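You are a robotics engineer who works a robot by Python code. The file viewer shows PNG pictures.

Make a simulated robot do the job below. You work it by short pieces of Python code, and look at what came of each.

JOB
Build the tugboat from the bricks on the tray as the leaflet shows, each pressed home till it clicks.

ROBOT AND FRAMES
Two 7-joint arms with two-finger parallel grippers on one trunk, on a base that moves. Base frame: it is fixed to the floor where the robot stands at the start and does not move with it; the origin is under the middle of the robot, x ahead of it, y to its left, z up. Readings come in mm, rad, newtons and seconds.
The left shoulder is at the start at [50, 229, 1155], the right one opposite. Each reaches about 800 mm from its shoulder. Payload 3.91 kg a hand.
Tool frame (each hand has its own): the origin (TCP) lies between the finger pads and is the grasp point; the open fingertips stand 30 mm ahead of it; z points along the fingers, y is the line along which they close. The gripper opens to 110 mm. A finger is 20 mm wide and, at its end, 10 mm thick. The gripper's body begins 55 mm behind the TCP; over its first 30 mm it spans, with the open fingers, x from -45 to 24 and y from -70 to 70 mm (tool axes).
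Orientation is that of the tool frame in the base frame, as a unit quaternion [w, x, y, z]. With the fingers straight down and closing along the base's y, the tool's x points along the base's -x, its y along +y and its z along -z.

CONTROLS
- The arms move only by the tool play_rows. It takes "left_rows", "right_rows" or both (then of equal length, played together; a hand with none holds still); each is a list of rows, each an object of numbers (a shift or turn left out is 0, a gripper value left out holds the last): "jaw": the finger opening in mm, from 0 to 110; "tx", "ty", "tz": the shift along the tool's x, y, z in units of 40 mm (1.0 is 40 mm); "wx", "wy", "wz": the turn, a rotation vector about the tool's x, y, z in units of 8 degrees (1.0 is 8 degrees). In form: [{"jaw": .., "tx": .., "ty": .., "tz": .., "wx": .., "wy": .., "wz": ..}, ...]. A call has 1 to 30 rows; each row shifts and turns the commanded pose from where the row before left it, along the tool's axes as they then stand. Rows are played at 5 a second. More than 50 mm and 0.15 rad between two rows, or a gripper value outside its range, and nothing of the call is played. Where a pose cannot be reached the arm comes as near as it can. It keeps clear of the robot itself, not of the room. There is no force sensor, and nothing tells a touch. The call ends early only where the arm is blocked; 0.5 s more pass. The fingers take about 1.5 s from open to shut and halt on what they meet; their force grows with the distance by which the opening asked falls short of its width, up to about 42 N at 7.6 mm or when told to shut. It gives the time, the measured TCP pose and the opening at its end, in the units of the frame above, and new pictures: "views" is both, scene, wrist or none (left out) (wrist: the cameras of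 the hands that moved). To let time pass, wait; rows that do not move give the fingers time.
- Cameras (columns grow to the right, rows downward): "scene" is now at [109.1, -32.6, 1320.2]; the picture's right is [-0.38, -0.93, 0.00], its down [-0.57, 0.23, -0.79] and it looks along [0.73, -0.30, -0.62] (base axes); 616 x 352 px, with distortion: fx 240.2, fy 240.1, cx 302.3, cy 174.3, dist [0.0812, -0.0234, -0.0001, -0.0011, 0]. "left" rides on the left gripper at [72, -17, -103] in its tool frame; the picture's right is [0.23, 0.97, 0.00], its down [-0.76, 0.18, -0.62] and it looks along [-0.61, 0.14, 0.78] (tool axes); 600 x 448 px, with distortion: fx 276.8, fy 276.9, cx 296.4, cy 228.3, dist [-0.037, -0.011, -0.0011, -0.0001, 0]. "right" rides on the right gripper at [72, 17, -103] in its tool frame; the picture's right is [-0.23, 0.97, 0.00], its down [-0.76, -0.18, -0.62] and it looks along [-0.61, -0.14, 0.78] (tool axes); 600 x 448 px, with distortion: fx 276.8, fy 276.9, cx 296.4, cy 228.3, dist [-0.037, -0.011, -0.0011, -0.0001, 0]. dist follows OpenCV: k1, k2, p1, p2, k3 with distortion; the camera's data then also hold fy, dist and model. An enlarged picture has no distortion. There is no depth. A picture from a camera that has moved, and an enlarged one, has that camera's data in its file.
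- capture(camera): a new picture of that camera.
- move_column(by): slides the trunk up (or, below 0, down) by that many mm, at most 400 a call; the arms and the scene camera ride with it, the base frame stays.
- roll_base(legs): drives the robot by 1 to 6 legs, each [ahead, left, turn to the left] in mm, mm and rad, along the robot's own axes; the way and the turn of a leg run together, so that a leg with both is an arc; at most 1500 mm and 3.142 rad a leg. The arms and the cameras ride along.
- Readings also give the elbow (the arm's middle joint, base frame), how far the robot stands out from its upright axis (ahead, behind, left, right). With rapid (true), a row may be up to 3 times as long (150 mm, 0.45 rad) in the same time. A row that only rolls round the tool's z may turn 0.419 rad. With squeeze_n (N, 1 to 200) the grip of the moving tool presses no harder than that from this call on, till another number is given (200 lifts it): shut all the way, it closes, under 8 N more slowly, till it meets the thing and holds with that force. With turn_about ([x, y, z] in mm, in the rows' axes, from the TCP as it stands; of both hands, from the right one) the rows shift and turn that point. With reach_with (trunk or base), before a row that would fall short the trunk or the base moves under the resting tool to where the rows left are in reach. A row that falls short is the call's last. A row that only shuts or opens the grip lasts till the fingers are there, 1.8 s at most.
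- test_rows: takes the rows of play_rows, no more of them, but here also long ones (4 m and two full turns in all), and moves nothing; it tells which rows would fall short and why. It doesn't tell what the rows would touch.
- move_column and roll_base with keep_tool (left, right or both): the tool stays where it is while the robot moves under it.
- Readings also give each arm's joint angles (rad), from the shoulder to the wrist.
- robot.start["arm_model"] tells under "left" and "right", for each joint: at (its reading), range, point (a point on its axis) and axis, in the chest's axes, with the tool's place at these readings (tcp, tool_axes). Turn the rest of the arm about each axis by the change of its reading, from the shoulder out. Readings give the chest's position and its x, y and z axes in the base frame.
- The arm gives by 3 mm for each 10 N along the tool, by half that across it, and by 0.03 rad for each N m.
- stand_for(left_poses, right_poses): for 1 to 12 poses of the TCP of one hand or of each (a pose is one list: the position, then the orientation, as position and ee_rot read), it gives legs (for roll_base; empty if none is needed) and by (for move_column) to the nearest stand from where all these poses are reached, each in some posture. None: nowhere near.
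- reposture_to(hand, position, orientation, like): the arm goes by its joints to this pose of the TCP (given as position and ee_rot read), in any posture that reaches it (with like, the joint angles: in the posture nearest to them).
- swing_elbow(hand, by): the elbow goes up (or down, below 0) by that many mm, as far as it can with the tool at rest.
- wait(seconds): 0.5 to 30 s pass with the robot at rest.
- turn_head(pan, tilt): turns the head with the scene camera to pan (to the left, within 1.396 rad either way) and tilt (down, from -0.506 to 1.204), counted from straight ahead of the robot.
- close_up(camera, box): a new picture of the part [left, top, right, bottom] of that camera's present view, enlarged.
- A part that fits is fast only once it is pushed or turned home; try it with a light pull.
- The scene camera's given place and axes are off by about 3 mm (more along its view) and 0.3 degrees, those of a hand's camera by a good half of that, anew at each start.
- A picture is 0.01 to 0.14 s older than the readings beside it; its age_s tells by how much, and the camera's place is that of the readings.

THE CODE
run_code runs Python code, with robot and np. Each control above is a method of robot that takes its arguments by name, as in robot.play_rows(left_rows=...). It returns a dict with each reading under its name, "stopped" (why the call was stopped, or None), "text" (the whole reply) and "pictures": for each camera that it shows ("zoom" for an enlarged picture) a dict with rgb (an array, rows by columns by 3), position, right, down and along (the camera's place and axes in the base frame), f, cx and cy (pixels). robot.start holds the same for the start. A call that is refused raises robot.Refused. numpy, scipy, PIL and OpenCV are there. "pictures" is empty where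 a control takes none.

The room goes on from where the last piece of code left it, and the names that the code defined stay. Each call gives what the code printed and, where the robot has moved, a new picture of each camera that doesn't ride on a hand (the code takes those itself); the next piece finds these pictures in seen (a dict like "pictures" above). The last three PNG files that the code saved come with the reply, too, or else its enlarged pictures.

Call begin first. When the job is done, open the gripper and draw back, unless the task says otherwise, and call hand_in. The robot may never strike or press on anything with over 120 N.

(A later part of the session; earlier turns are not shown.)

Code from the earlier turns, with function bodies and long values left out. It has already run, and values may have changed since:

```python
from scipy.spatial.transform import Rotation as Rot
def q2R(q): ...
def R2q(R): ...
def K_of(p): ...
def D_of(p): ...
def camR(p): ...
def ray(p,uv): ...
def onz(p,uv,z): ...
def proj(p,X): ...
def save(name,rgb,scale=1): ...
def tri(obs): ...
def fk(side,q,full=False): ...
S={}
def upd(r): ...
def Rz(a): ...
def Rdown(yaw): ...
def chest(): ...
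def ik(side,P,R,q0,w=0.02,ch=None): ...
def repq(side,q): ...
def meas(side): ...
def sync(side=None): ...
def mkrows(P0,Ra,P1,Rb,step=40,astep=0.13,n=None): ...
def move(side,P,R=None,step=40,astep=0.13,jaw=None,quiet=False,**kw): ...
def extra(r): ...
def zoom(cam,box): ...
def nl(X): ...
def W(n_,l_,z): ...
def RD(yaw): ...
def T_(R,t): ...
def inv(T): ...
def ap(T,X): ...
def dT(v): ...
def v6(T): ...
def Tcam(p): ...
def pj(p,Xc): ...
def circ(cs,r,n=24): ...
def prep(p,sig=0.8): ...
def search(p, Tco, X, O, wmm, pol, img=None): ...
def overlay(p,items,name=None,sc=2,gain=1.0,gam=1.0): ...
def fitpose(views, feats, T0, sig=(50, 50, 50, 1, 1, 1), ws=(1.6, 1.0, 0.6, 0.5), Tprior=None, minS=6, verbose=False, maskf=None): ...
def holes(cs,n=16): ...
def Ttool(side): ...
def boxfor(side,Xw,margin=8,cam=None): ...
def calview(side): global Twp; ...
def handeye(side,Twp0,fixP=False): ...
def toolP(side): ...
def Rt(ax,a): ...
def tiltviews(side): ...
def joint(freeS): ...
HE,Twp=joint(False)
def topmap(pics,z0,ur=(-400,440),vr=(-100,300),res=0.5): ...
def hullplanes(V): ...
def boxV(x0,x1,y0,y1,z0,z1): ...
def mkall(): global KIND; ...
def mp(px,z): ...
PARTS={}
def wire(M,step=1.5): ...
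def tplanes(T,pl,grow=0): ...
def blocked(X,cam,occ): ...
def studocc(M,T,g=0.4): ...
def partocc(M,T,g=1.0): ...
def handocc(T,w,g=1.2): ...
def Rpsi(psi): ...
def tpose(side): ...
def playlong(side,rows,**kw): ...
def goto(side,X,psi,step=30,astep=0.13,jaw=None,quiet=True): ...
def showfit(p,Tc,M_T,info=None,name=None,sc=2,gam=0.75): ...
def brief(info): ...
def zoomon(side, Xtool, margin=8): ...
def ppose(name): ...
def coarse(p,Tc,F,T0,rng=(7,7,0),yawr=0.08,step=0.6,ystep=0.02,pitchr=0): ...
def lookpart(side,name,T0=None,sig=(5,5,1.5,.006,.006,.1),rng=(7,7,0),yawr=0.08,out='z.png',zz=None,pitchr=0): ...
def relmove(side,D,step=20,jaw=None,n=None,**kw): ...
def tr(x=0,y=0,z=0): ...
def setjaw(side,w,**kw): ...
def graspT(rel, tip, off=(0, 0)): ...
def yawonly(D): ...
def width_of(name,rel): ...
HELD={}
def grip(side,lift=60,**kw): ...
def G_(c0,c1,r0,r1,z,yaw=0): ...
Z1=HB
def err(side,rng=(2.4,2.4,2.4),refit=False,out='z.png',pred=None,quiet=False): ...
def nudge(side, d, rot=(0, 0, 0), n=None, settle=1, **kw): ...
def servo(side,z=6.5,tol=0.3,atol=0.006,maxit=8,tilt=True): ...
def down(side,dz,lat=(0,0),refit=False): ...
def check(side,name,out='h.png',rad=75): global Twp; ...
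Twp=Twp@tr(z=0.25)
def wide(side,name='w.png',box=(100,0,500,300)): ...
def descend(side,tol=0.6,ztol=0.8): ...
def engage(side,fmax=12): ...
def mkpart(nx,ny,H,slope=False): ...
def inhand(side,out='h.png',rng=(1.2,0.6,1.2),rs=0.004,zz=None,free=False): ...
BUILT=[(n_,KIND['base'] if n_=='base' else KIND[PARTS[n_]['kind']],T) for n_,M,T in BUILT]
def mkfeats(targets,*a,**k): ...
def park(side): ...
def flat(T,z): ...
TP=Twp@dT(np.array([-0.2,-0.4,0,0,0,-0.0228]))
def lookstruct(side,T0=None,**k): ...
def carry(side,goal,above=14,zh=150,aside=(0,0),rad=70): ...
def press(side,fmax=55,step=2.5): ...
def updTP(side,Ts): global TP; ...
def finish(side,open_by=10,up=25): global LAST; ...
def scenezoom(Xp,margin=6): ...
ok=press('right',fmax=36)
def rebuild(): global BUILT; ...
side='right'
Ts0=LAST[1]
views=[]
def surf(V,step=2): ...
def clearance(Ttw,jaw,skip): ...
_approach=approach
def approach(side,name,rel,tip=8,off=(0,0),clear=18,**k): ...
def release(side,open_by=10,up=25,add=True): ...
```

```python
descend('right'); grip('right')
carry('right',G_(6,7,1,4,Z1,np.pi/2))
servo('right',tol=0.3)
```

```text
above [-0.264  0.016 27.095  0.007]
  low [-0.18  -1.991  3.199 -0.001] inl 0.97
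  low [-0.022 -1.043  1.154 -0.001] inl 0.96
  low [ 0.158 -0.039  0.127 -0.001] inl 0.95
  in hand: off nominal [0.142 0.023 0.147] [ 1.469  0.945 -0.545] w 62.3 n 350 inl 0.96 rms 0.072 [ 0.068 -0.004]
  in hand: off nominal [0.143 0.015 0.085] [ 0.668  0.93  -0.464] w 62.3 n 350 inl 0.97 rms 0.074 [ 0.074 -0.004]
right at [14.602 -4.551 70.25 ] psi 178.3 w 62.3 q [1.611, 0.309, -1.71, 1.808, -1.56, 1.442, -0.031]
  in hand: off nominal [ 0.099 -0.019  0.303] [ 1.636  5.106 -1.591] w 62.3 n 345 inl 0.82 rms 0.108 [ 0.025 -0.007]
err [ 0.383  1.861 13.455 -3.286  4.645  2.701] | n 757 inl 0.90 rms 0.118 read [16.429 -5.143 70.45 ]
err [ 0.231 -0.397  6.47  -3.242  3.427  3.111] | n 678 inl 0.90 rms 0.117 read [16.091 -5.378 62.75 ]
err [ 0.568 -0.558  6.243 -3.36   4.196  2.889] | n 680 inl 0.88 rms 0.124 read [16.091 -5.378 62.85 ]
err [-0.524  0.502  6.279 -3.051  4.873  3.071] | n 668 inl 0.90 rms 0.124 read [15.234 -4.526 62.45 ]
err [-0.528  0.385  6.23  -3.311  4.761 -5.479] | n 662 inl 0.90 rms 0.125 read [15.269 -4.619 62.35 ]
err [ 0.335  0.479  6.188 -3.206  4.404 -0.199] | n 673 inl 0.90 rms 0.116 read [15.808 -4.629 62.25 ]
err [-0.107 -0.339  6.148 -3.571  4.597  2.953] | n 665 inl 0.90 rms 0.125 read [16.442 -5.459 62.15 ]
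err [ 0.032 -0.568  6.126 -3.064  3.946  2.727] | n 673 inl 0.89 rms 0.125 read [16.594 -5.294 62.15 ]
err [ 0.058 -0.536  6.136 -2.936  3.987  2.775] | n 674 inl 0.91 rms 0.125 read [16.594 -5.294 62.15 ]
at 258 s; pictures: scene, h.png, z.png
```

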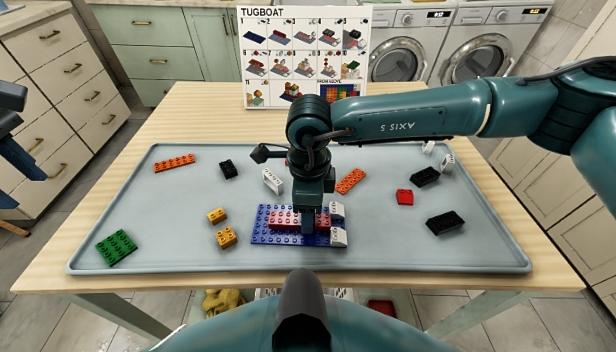

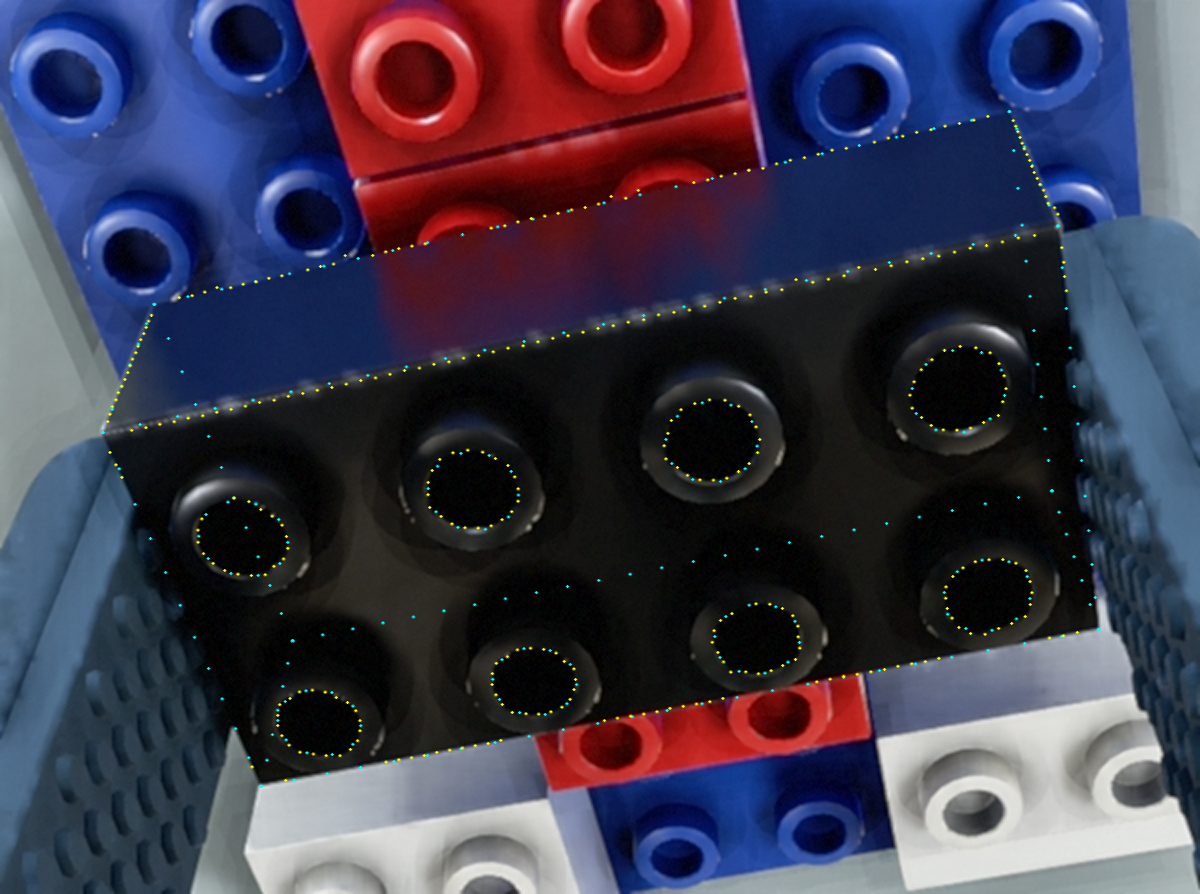

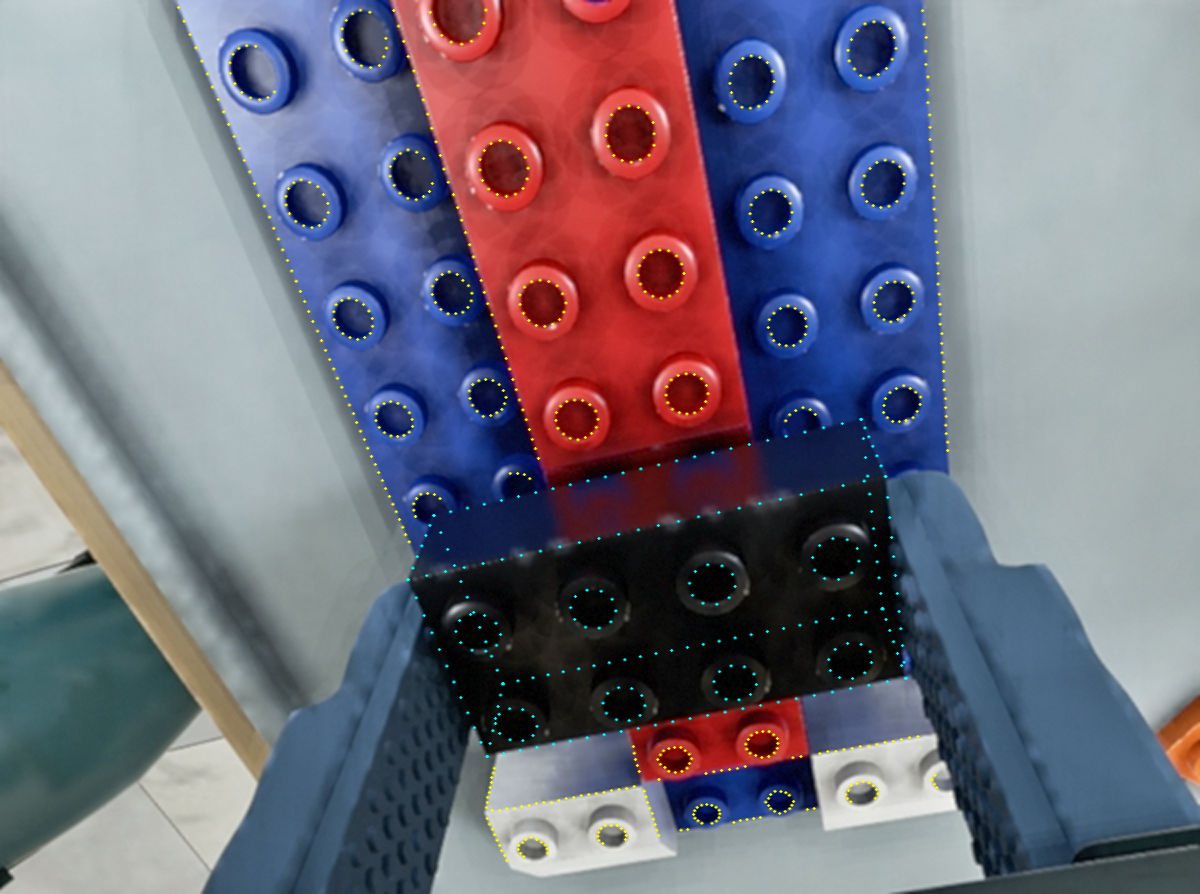

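```python
def engage(side,maxit=12,zin=3.85):
    h=HELD[side]; e=h['e']
    for i in range(maxit):
        f=(e[2]-h['cz'])/0.3
        if e[2]<zin and max(abs(e[:2]))<0.35 and f>1.5: print('engaged'); return True
        if e[2]<2.8 and max(abs(e[:2]))<0.7: print('engaged deep'); return True
        lat=-0.7*e[:2]*(abs(e[:2])>0.2)
        dz=min(1.3,max(-1.0,(3.5-f)*0.3+max(0,e[2]-3.5)*0.6)) if e[2]<4.8 else 1.3
        e=down(side,dz,lat=lat)
    print('NOT engaged'); return False
ok=engage('right') and press('right',fmax=36)
if ok: finish('right')
```

```text
err [ 0.127  0.555  5.058 -3.954  5.457  2.449] | n 660 inl 0.90 rms 0.122 read [16.371 -5.272 61.45 ]
      commanded z 4.8  -> about 1 N
err [ 0.826 -0.166  3.67  -3.834  5.055  2.31 ] | n 645 inl 0.89 rms 0.123 read [15.835 -6.116 59.95 ]
      commanded z 3.5  -> about 0 N
err [ 0.58  -0.045  2.973 -4.41   5.217  0.505] | n 632 inl 0.91 rms 0.119 read [15.55  -4.513 59.15 ]
      commanded z 2.5  -> about 2 N
err [ 0.557 -0.078  2.898 -3.202  3.786 -0.208] | n 614 inl 0.92 rms 0.116 read [14.872 -4.983 58.55 ]
      commanded z 1.9  -> about 3 N
err [ 0.555 -0.078  2.894 -3.014  3.499 -0.185] | n 614 inl 0.92 rms 0.116 read [14.885 -5.299 59.25 ]
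      commanded z 1.8  -> about 3 N
err [ 0.551 -0.077  2.89  -3.115  3.513 -0.279] | n 613 inl 0.92 rms 0.119 read [14.756 -5.241 59.25 ]
      commanded z 1.8  -> about 3 N
err [ 0.551 -0.079  2.89  -3.122  3.46  -0.261] | n 614 inl 0.91 rms 0.120 read [14.756 -5.241 59.25 ]
      commanded z 1.8  -> about 3 N
err [ 0.542 -0.079  2.901 -3.094  3.666 -0.332] | n 613 inl 0.92 rms 0.115 read [13.76  -4.869 59.95 ]
      commanded z 1.8  -> about 4 N
err [ 0.543 -0.063  2.911 -3.1    3.614 -0.506] | n 612 inl 0.91 rms 0.113 read [12.918 -5.187 58.35 ]
      commanded z 1.9  -> about 4 N
err [ 0.542 -0.083  2.892 -3.043  3.804 -0.405] | n 612 inl 0.91 rms 0.119 read [12.825 -5.223 58.35 ]
      commanded z 1.9  -> about 3 N
err [ 0.539 -0.066  2.91  -2.851  3.729 -0.519] | n 612 inl 0.92 rms 0.114 read [10.831 -3.624 59.75 ]
      commanded z 1.8  -> about 4 N
err [ 0.533 -0.077  2.902 -3.417  3.91  -0.637] | n 613 inl 0.92 rms 0.117 read [10.831 -3.624 59.75 ]
      commanded z 1.9  -> about 3 N
NOT engaged
at 264 s; pictures: scene, z.png
```

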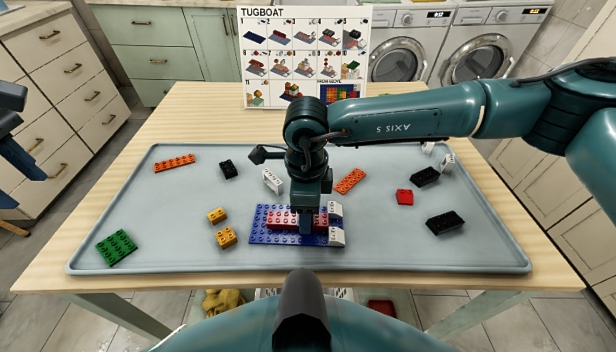

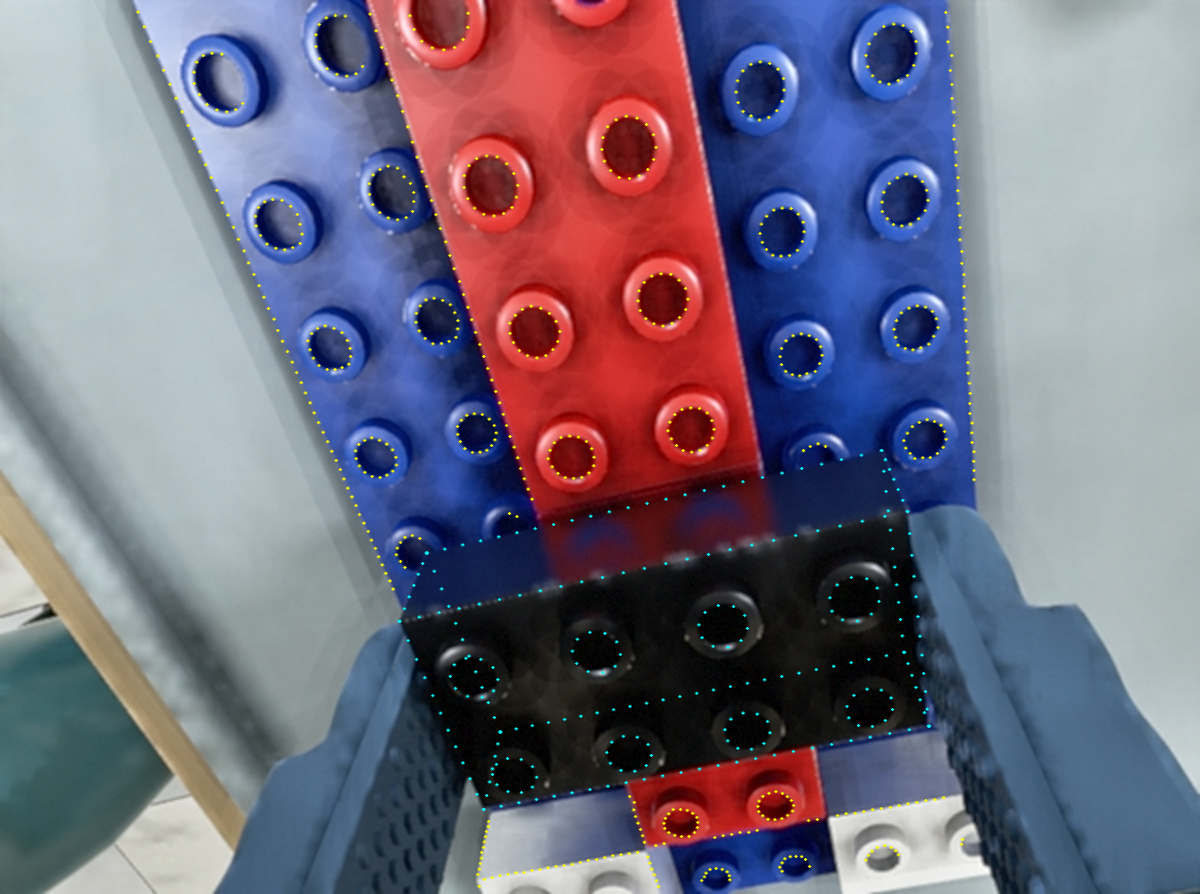

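```python
def engage(side,maxit=8,zin=3.85):
    h=HELD[side]; e=h['e']; prev=None
    for i in range(maxit):
        f=(e[2]-h['cz'])/0.3
        if e[2]<zin and max(abs(e[:2]))<0.35 and f>1.5: print('engaged'); return True
        if e[2]<3.2 and max(abs(e[:2]))<0.8: print('engaged deep'); return True
        if prev is not None and f>2 and max(abs(e[:3]-prev[:3]))<0.06: print('locked to the structure'); return True
        lat=-0.7*e[:2]*(abs(e[:2])>0.2); prev=e if f>2 else None
        dz=min(1.3,max(-1.0,(3.5-f)*0.3+max(0,e[2]-3.5)*0.6)) if e[2]<4.8 else 1.3
        e=down(side,dz,lat=lat)
    print('NOT engaged'); return False
ok=press('right',fmax=36)
if ok: finish('right')
```

```text
in hand: off nominal [ 0.117 -0.015  0.28 ] [ 1.952  4.94  -1.488] w 62.3 n 350 inl 0.79 rms 0.115 [ 0.025 -0.007]
err [ 0.524 -0.073  2.646 -0.511  4.453 -0.883] | n 610 inl 0.93 rms 0.119 read [12.122 -5.061 59.95 ]
      commanded z -0.6  -> about 11 N
  in hand: off nominal [ 0.109 -0.019  0.299] [ 1.922  5.094 -1.47 ] w 62.3 n 341 inl 0.79 rms 0.118 [ 0.028 -0.007]
err [ 0.503 -0.035  2.114 -1.766  4.489 -0.355] | n 612 inl 0.91 rms 0.115 read [10.461 -5.475 58.85 ]
      commanded z -3.1  -> about 18 N
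  in hand: off nominal [ 0.177 -0.009  0.194] [ 1.749  4.792 -1.237] w 62.3 n 325 inl 0.75 rms 0.143 [ 0.02  -0.007]
err [ 0.377  0.037 -0.508 -2.197  3.771 -0.75 ] | n 579 inl 0.93 rms 0.118 read [11.981 -4.686 56.05 ]
      commanded z -5.6  -> about 17 N
  in hand: off nominal [0.187 0.001 0.186] [ 1.647  4.829 -1.294] w 62.3 n 327 inl 0.74 rms 0.148 [ 0.026 -0.007]
err [ 0.36   0.023 -0.487 -2.213  3.766 -0.845] | n 584 inl 0.93 rms 0.115 read [11.945 -4.593 55.95 ]
      commanded z -8.1  -> about 26 N
  in hand: off nominal [ 0.187 -0.009  0.179] [ 1.665  5.35  -1.247] w 62.3 n 325 inl 0.76 rms 0.153 [ 0.017 -0.007]
err [ 0.37   0.013 -0.496 -1.977  4.706 -0.89 ] | n 585 inl 0.92 rms 0.117 read [11.945 -4.593 55.95 ]
      commanded z -10.6  -> about 34 N
home
   plate now [-4.461 -4.12  -0.028]
check bkA [ 0.095  0.156 -0.177 -0.962  3.247  1.198] n 359 inl 0.84 rms 0.093 bias [ 0.013 -0.003] sd [0.084 0.105 0.156 3.624 4.244 2.316]
   plate moved [ -5.036  -5.127  -0.889   1.67   -2.002 -30.47 ]
   plate now [-5.036 -5.127 -0.03 ]
at 269 s; pictures: scene, z.png, h.png
```

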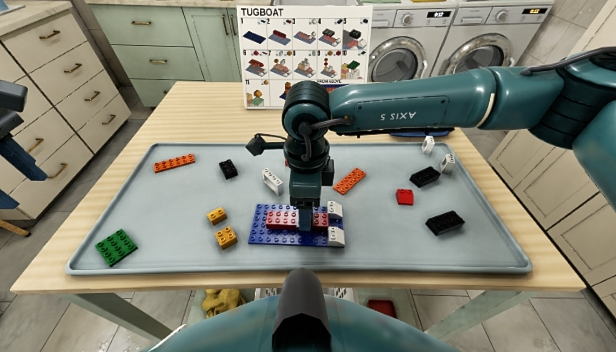

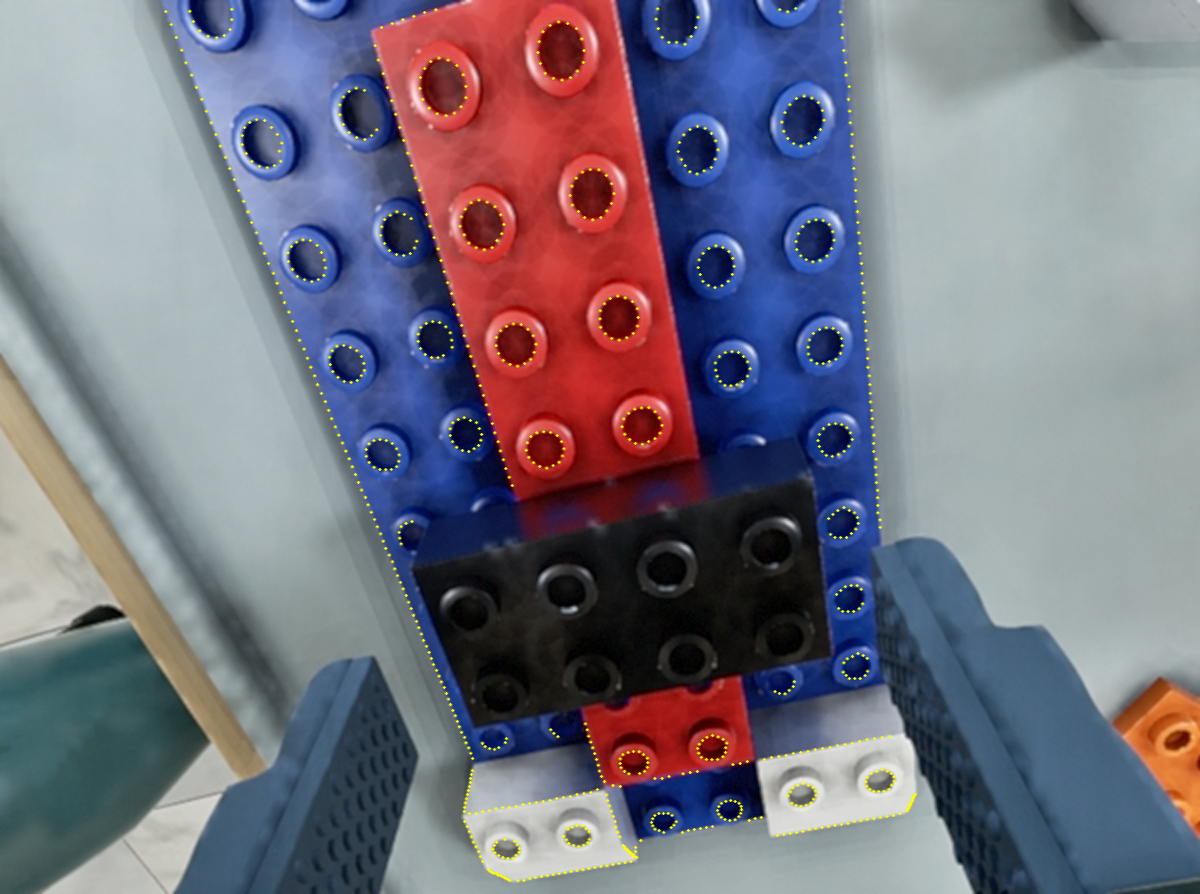

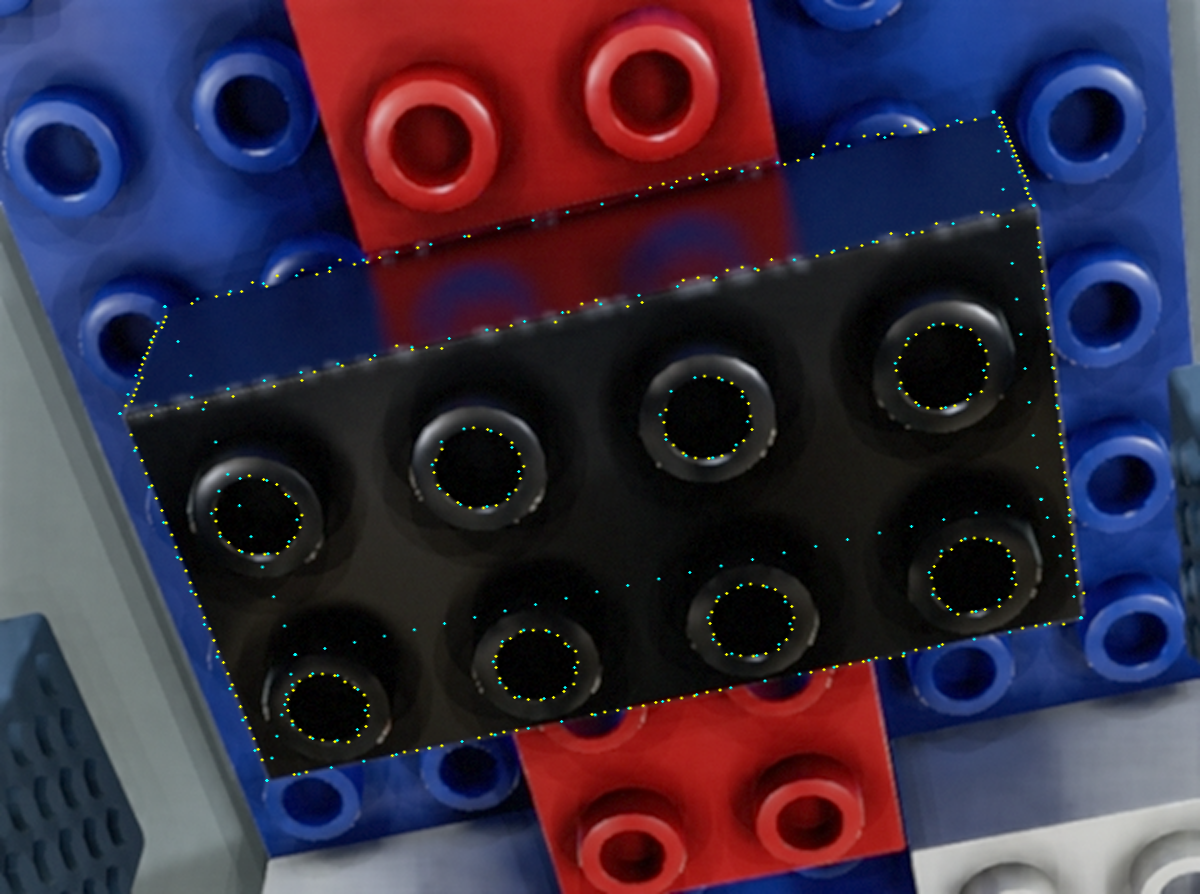

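```python
def err(side,rng=(2.4,2.4,2.4),refit=False,out='z.png',pred=None,quiet=False):
    h=HELD[side]
    if refit: inhand(side)
    Ts,info=lookstruct(side,T0=pred,focus=h['goal'][:3,3],rad=h.get('rad',70),rng=rng,out=out); h['Ts']=Ts
    E=inv(Ts)@tr(*h.get('bias',(0,0,0)))@h['T']; e=np.r_[E[:3,3]-h['goal'][:3,3],Rot.from_matrix(E[:3,:3]@h['goal'][:3,:3].T).as_rotvec()]
    if not quiet: print('err',e*[1,1,1,1e3,1e3,1e3],'| n %d inl %.2f rms %.3f'%(info['n'],info['inl'],info['rms']),'read',tpose(side)[0])
    h['e']=e; return e
approach('right','bkB',np.pi/2,tip=7,clear=16)
descend('right'); grip('right'); HELD['right']['bias']=(0.35,0,-0.45)
carry('right',G_(4,5,1,4,Z1,np.pi/2),aside=(-3,0),rad=60)
```

```text
clearance [(54.5, 'rsl'), (90.4, 'bkC'), (121.0, 'w2B')]
right at [302.423  -1.79   64.05 ] psi 111.5 w 79.3 q [1.648, 1.189, -1.775, 2.058, -1.611, 1.445, 0.508]
look n 405 inl 0.90 rms 0.074 bias [ 0.079 -0.004] sd [0.064 0.066 0.145 2.492 3.451 1.791] [302.127   2.323  -7.924   0.      0.002   0.379]
  above [-0.732 -0.72  28.066 -0.003]
  low [-0.257 -0.443  2.331 -0.002] inl 0.94
  low [-0.207 -0.493  1.333 -0.003] inl 0.94
  low [-0.487  0.531  0.245 -0.002] inl 0.93
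  in hand: off nominal [-0.536 -0.048  0.349] [2.259 1.661 1.805] w 62.4 n 329 inl 0.91 rms 0.088 [ 0.066 -0.005]
  in hand: off nominal [-0.503 -0.019  0.205] [1.857 0.506 1.681] w 62.4 n 333 inl 0.92 rms 0.100 [ 0.056 -0.007]
right at [-27.873  -4.465  72.55 ] psi 178.5 w 62.4 q [1.627, 0.173, -1.703, 1.698, -1.527, 1.442, -0.012]
  in hand: off nominal [-0.459  0.034  0.087] [1.957 1.898 1.322] w 62.4 n 356 inl 0.88 rms 0.132 [ 0.034 -0.001]
err [-5.707  0.255 16.033 -4.73   1.837  0.554] | n 604 inl 0.91 rms 0.103 read [-27.592  -4.359  72.35 ]
at 287 s; pictures: scene, h.png, z.png
```

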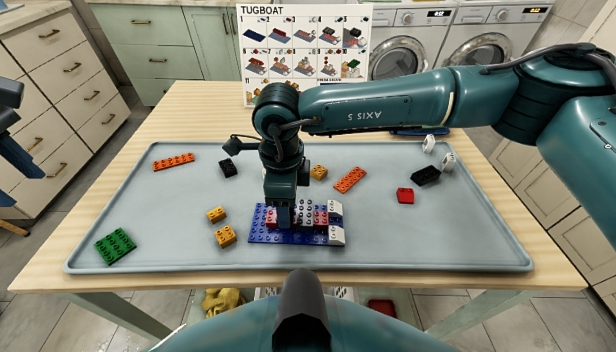

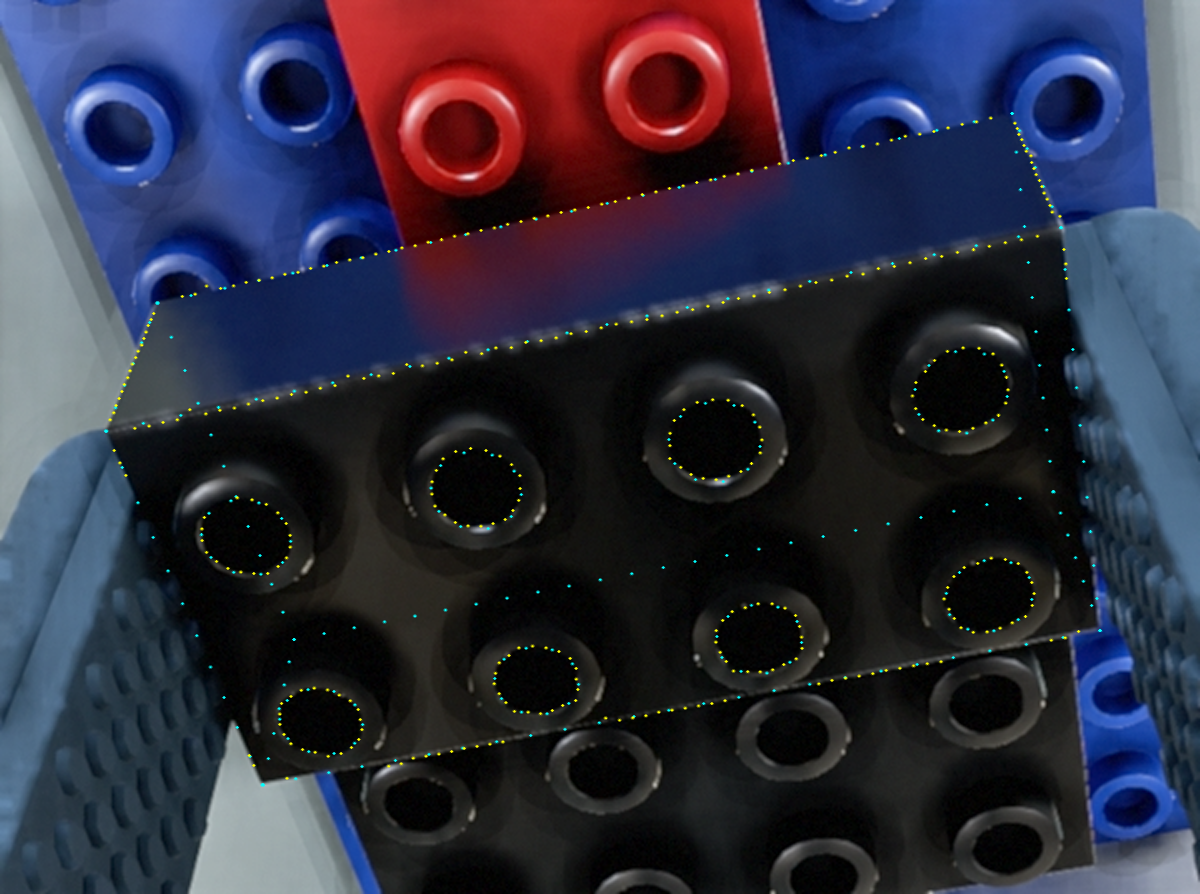

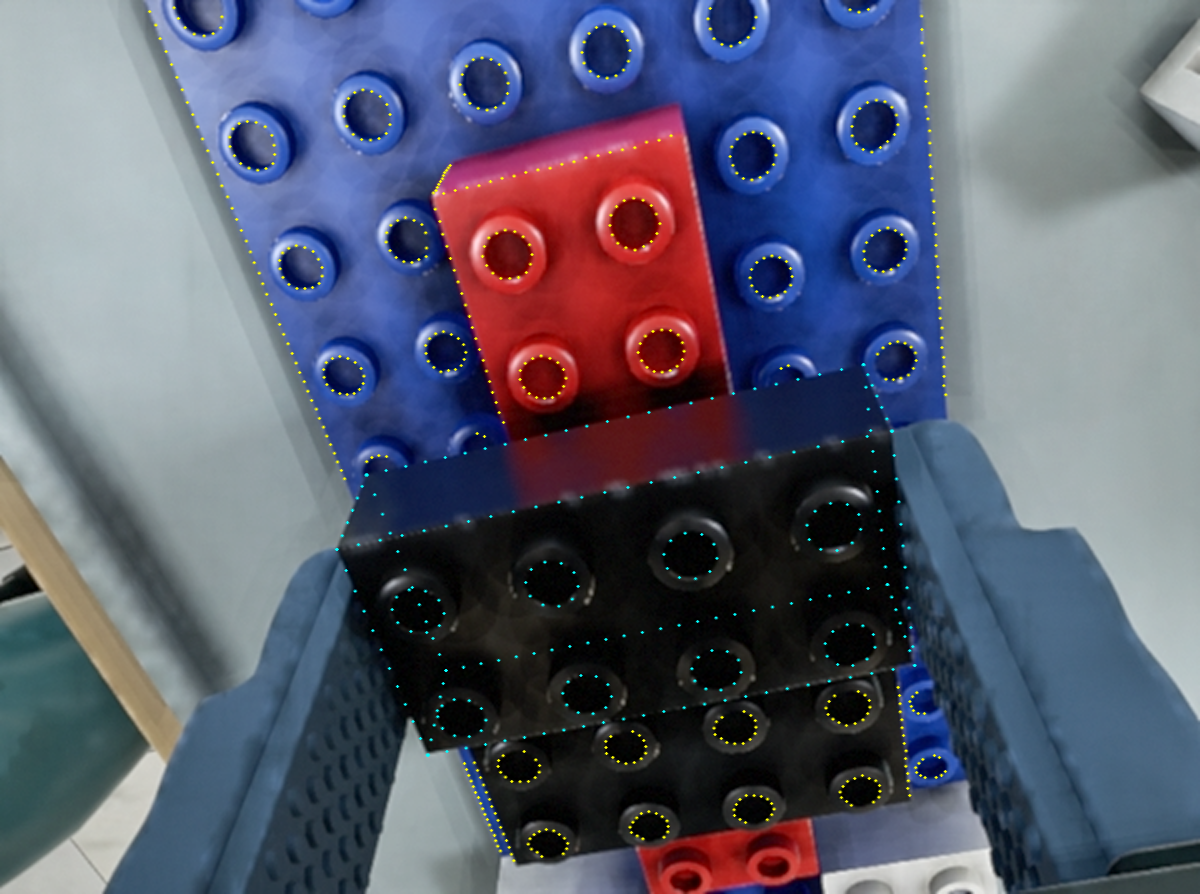

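```python
def goto(side,X,psi,step=30,astep=0.13,jaw=None,quiet=True):
    X0,p0=tpose(side); P0,Ra=meas(side); X=np.array(X,float)
    n=max(1,int(np.ceil(np.linalg.norm(X-X0)/step)),int(np.ceil(abs(psi-p0)/astep))); rows=[]
    for i in range(1,n+1):
        P1=ap(Twp,X0+(X-X0)*i/n); Rb=Rpsi(p0+(psi-p0)*i/n); rows+=mkrows(P0,Ra,P1,Rb,n=1); P0,Ra=P1,Rb
    if jaw is not None: rows[0]['jaw']=float(jaw)
    r=playlong(side,rows+[dict(tx=0)]*3); Xn,pn=tpose(side)
    if not quiet: print(side,'at',Xn,'off',Xn-X,'psi %.1f'%np.degrees(pn),'w',S[side+'_width'],'q',S[side+'_joint angles'])
def servo(side,z=6.5,tol=0.35,atol=0.006,maxit=6,tilt=True,aim=(0,0)):
    h=HELD[side]; e=h['e']
    for it in range(maxit):
        eu=e[0]-aim[0]; ev=e[1]-aim[1]
        if abs(eu)<tol and abs(ev)<tol and abs(e[2]-z)<1.0 and abs(e[5])<atol and (not tilt or max(abs(e[3]),abs(e[4]))<0.015): print('aligned'); break
        g=0.85 if it==0 else 0.6
        rot=[-e[3]*(tilt and abs(e[3])>0.01),-e[4]*(tilt and abs(e[4])>0.01),-e[5]*(abs(e[5])>0.004)]
        pred=nudge(side,[-g*eu,-g*ev,(z-e[2])*((1 if it==0 else g) if abs(z-e[2])>0.6 else 0)],np.array(rot)*g,settle=2); e=err(side,pred=pred,rng=(1.8,1.8,1.8))
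    h['cz']=e[2]; return e
servo('right')
ok=engage('right') and press('right',fmax=36)
if ok: finish('right')
```

```text
err [-0.658  0.733  6.989 -4.846  2.81   0.253] | n 578 inl 0.91 rms 0.099 read [-21.74   -4.285  62.65 ]
err [-0.738 -0.424  5.986 -5.136  3.74   0.555] | n 570 inl 0.89 rms 0.104 read [-22.299  -5.352  61.45 ]
err [ 0.311  0.742  5.897 -4.635  4.663  0.178] | n 575 inl 0.92 rms 0.090 read [-21.495  -4.086  61.75 ]
err [ 0.259  0.661  6.003 -4.924  3.61   0.499] | n 584 inl 0.91 rms 0.095 read [-21.553  -4.214  61.75 ]
err [ 0.207 -0.536  6.982 -4.671  3.255  0.812] | n 601 inl 0.92 rms 0.096 read [-22.549  -3.843  63.35 ]
err [ 0.314 -0.317  6.948 -4.537  2.41   0.224] | n 582 inl 0.91 rms 0.092 read [-22.397  -3.678  63.35 ]
err [ 0.402  0.335  5.835 -4.533  3.337  0.13 ] | n 584 inl 0.90 rms 0.093 read [-20.971  -2.925  61.75 ]
      commanded z 5.6  -> about 1 N
err [-0.62  -0.187  4.388 -5.213  4.044  0.196] | n 546 inl 0.92 rms 0.087 read [-21.73   -3.747  60.55 ]
      commanded z 4.3  -> about 0 N
err [ 0.052  0.096  3.725 -4.974  3.496 -0.602] | n 535 inl 0.94 rms 0.092 read [-21.765  -3.653  59.05 ]
      commanded z 3.0  -> about 2 N
engaged
  in hand: off nominal [-0.454  0.069  0.059] [1.063 1.69  0.814] w 62.4 n 352 inl 0.88 rms 0.120 [ 0.032 -0.001]
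err [ 0.049  0.101  3.269 -2.465  3.903  0.888] | n 538 inl 0.91 rms 0.097 read [-21.73   -3.747  58.55 ]
      commanded z 0.5  -> about 9 N
  in hand: off nominal [-0.427  0.07   0.048] [1.205 0.724 0.588] w 62.4 n 346 inl 0.83 rms 0.135 [ 0.022 -0.002]
err [ 0.04   0.132  2.857 -2.269  3.394  0.63 ] | n 539 inl 0.93 rms 0.086 read [-22.347  -4.942  59.05 ]
      commanded z -2.0  -> about 16 N
  in hand: off nominal [-0.385  0.074 -0.014] [ 1.159 -0.226  0.848] w 62.4 n 350 inl 0.78 rms 0.140 [ 0.026 -0.002]
err [ 0.004  0.155  0.224 -2.867  1.424  0.744] | n 526 inl 0.93 rms 0.087 read [-21.156  -3.851  55.55 ]
      commanded z -4.5  -> about 16 N
  in hand: off nominal [-0.4    0.071  0.016] [0.985 1.029 0.705] w 62.4 n 343 inl 0.78 rms 0.155 [ 0.029 -0.002]
err [-0.007  0.154  0.171  0.595  1.202  0.639] | n 523 inl 0.93 rms 0.092 read [-21.214  -3.979  55.45 ]
      commanded z -7.0  -> about 24 N
  in hand: off nominal [-0.393  0.073  0.007] [1.081 0.831 0.79 ] w 62.4 n 346 inl 0.79 rms 0.148 [ 0.027 -0.002]
err [-0.013  0.153  0.157  0.81   1.031  0.535] | n 524 inl 0.93 rms 0.087 read [-21.214  -3.979  55.35 ]
      commanded z -9.5  -> about 32 N
home
   plate now [-5.165 -4.573 -0.03 ]
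check bkB [ 0.302  0.14  -0.218 -0.914 -7.086 -0.455] n 335 inl 0.93 rms 0.065 bias [ 0.007 -0.002] sd [0.088 0.079 0.17  3.014 4.411 2.167]
   plate moved [ -5.901  -5.892  -0.461  -1.613   1.505 -28.68 ]
   plate now [-5.901 -5.892 -0.029]
at 298 s; pictures: scene, z.png, h.png
```

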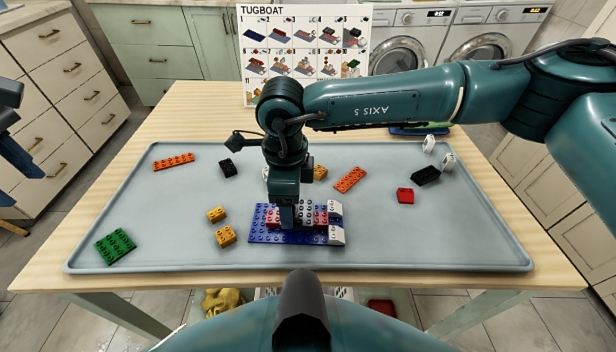

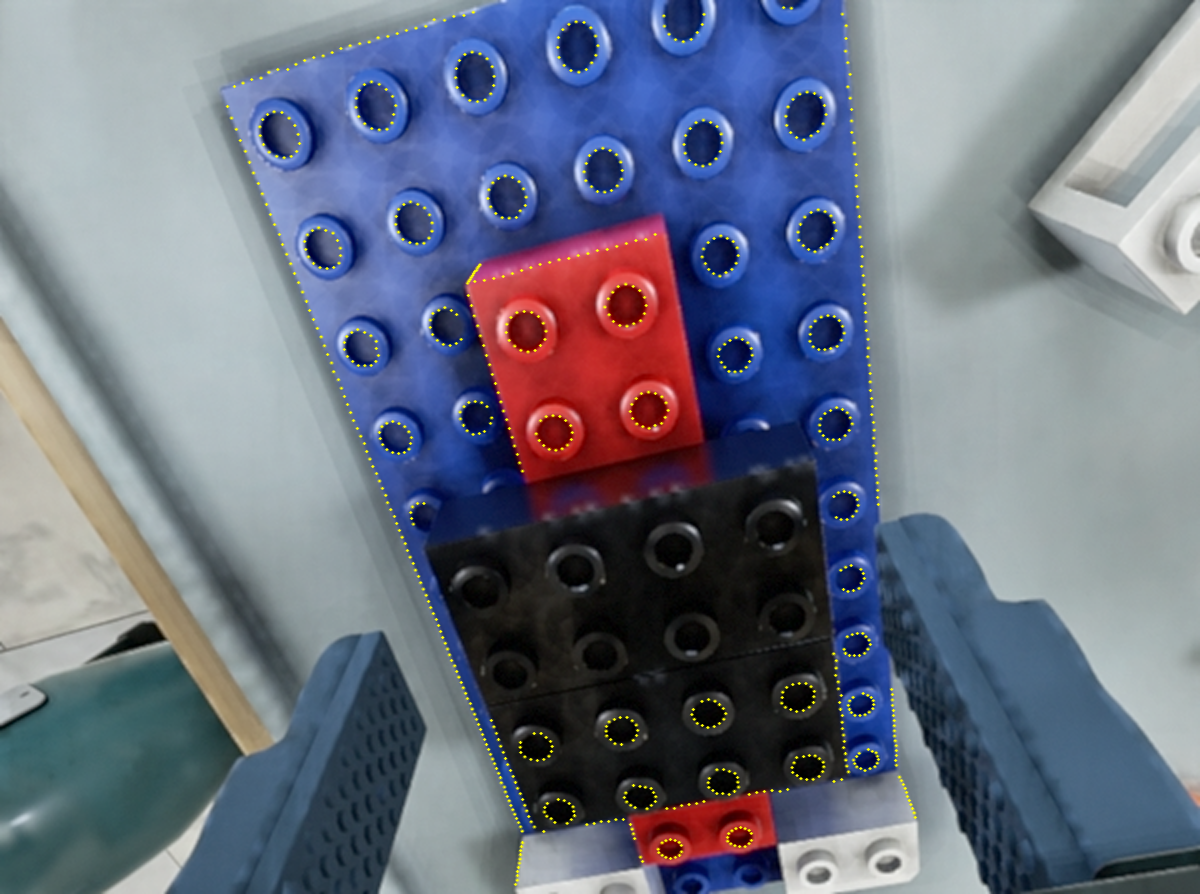

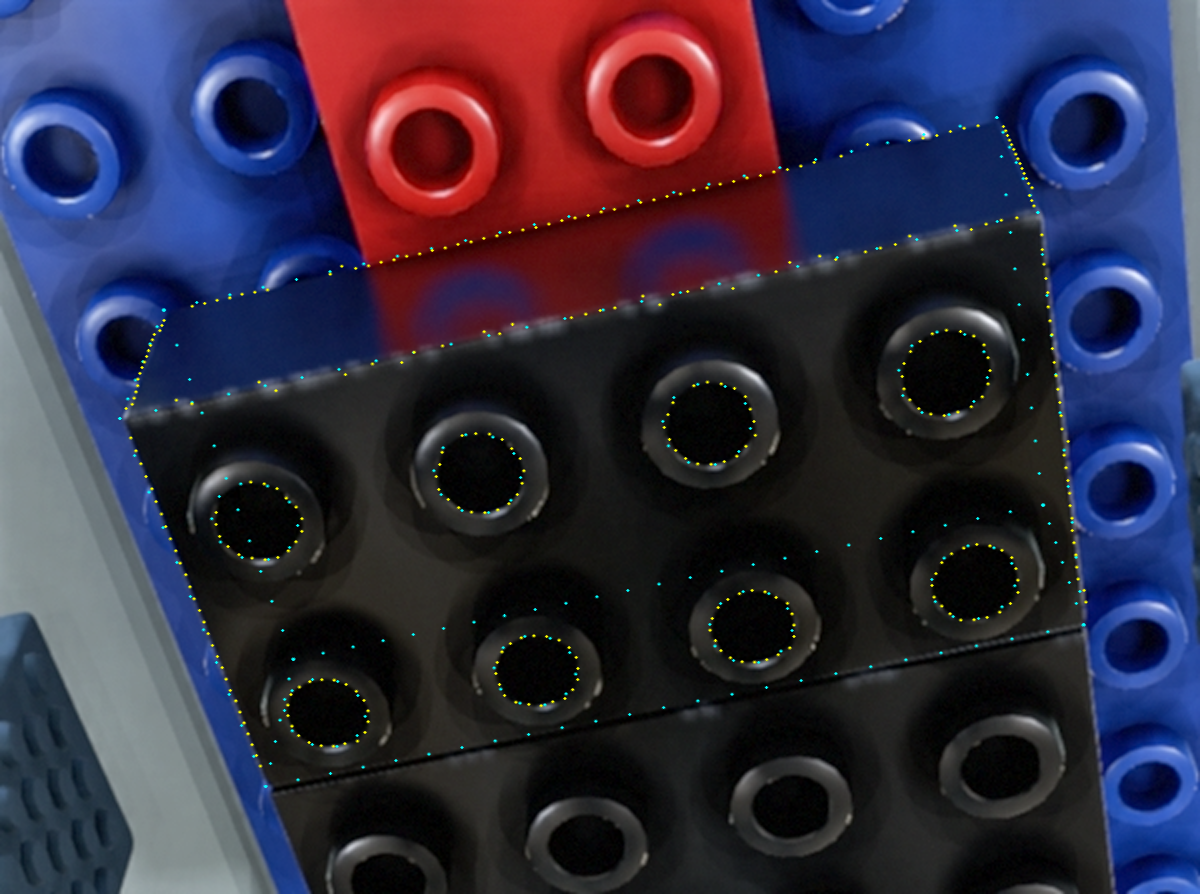

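```python
X0,p0=tpose('right'); goto('right',[X0[0],X0[1],150],p0)
c,a=ppose('bkC'); goto('right',[c[0]+25,c[1]+15,150],np.radians(120),jaw=110); goto('right',[c[0]+25,c[1]+15,105],np.radians(120))
for k in ('bkC','w2B'):
    T,info=lookpart('right',k,out=k+'.png'); PARTS[k]['Tw']=Ttool('right')@T; print(k,brief(info),v6(inv(Twp)@PARTS[k]['Tw']))
for cl in (10,14,18): print(cl,clearance(PARTS['bkC']['Tw']@inv(graspT(np.pi/2,7)),63.8+cl,'bkC'))
wide('right')
```

```text
bkC n 373 inl 0.86 rms 0.095 bias [ 0.111 -0.002] sd [0.125 0.086 0.268 2.456 3.714 1.639] [306.481 135.908  -6.509   0.003  -0.005   0.514]
w2B n 168 inl 0.95 rms 0.033 bias [-0.058  0.001] sd [0.179 0.183 0.566 2.441 3.155 4.251] [369.972 172.609  -6.327   0.004  -0.003  -1.855]
10 [(0.8, 'w2B'), (16.7, 'rsl'), (54.0, 'w2A')]
14 [(0.0, 'w2B'), (15.4, 'rsl'), (52.9, 'w2A')]
18 [(0.0, 'w2B'), (14.3, 'rsl'), (51.8, 'w2A')]
at 304 s; pictures: scene, bkC.png, w2B.png, w.png
```

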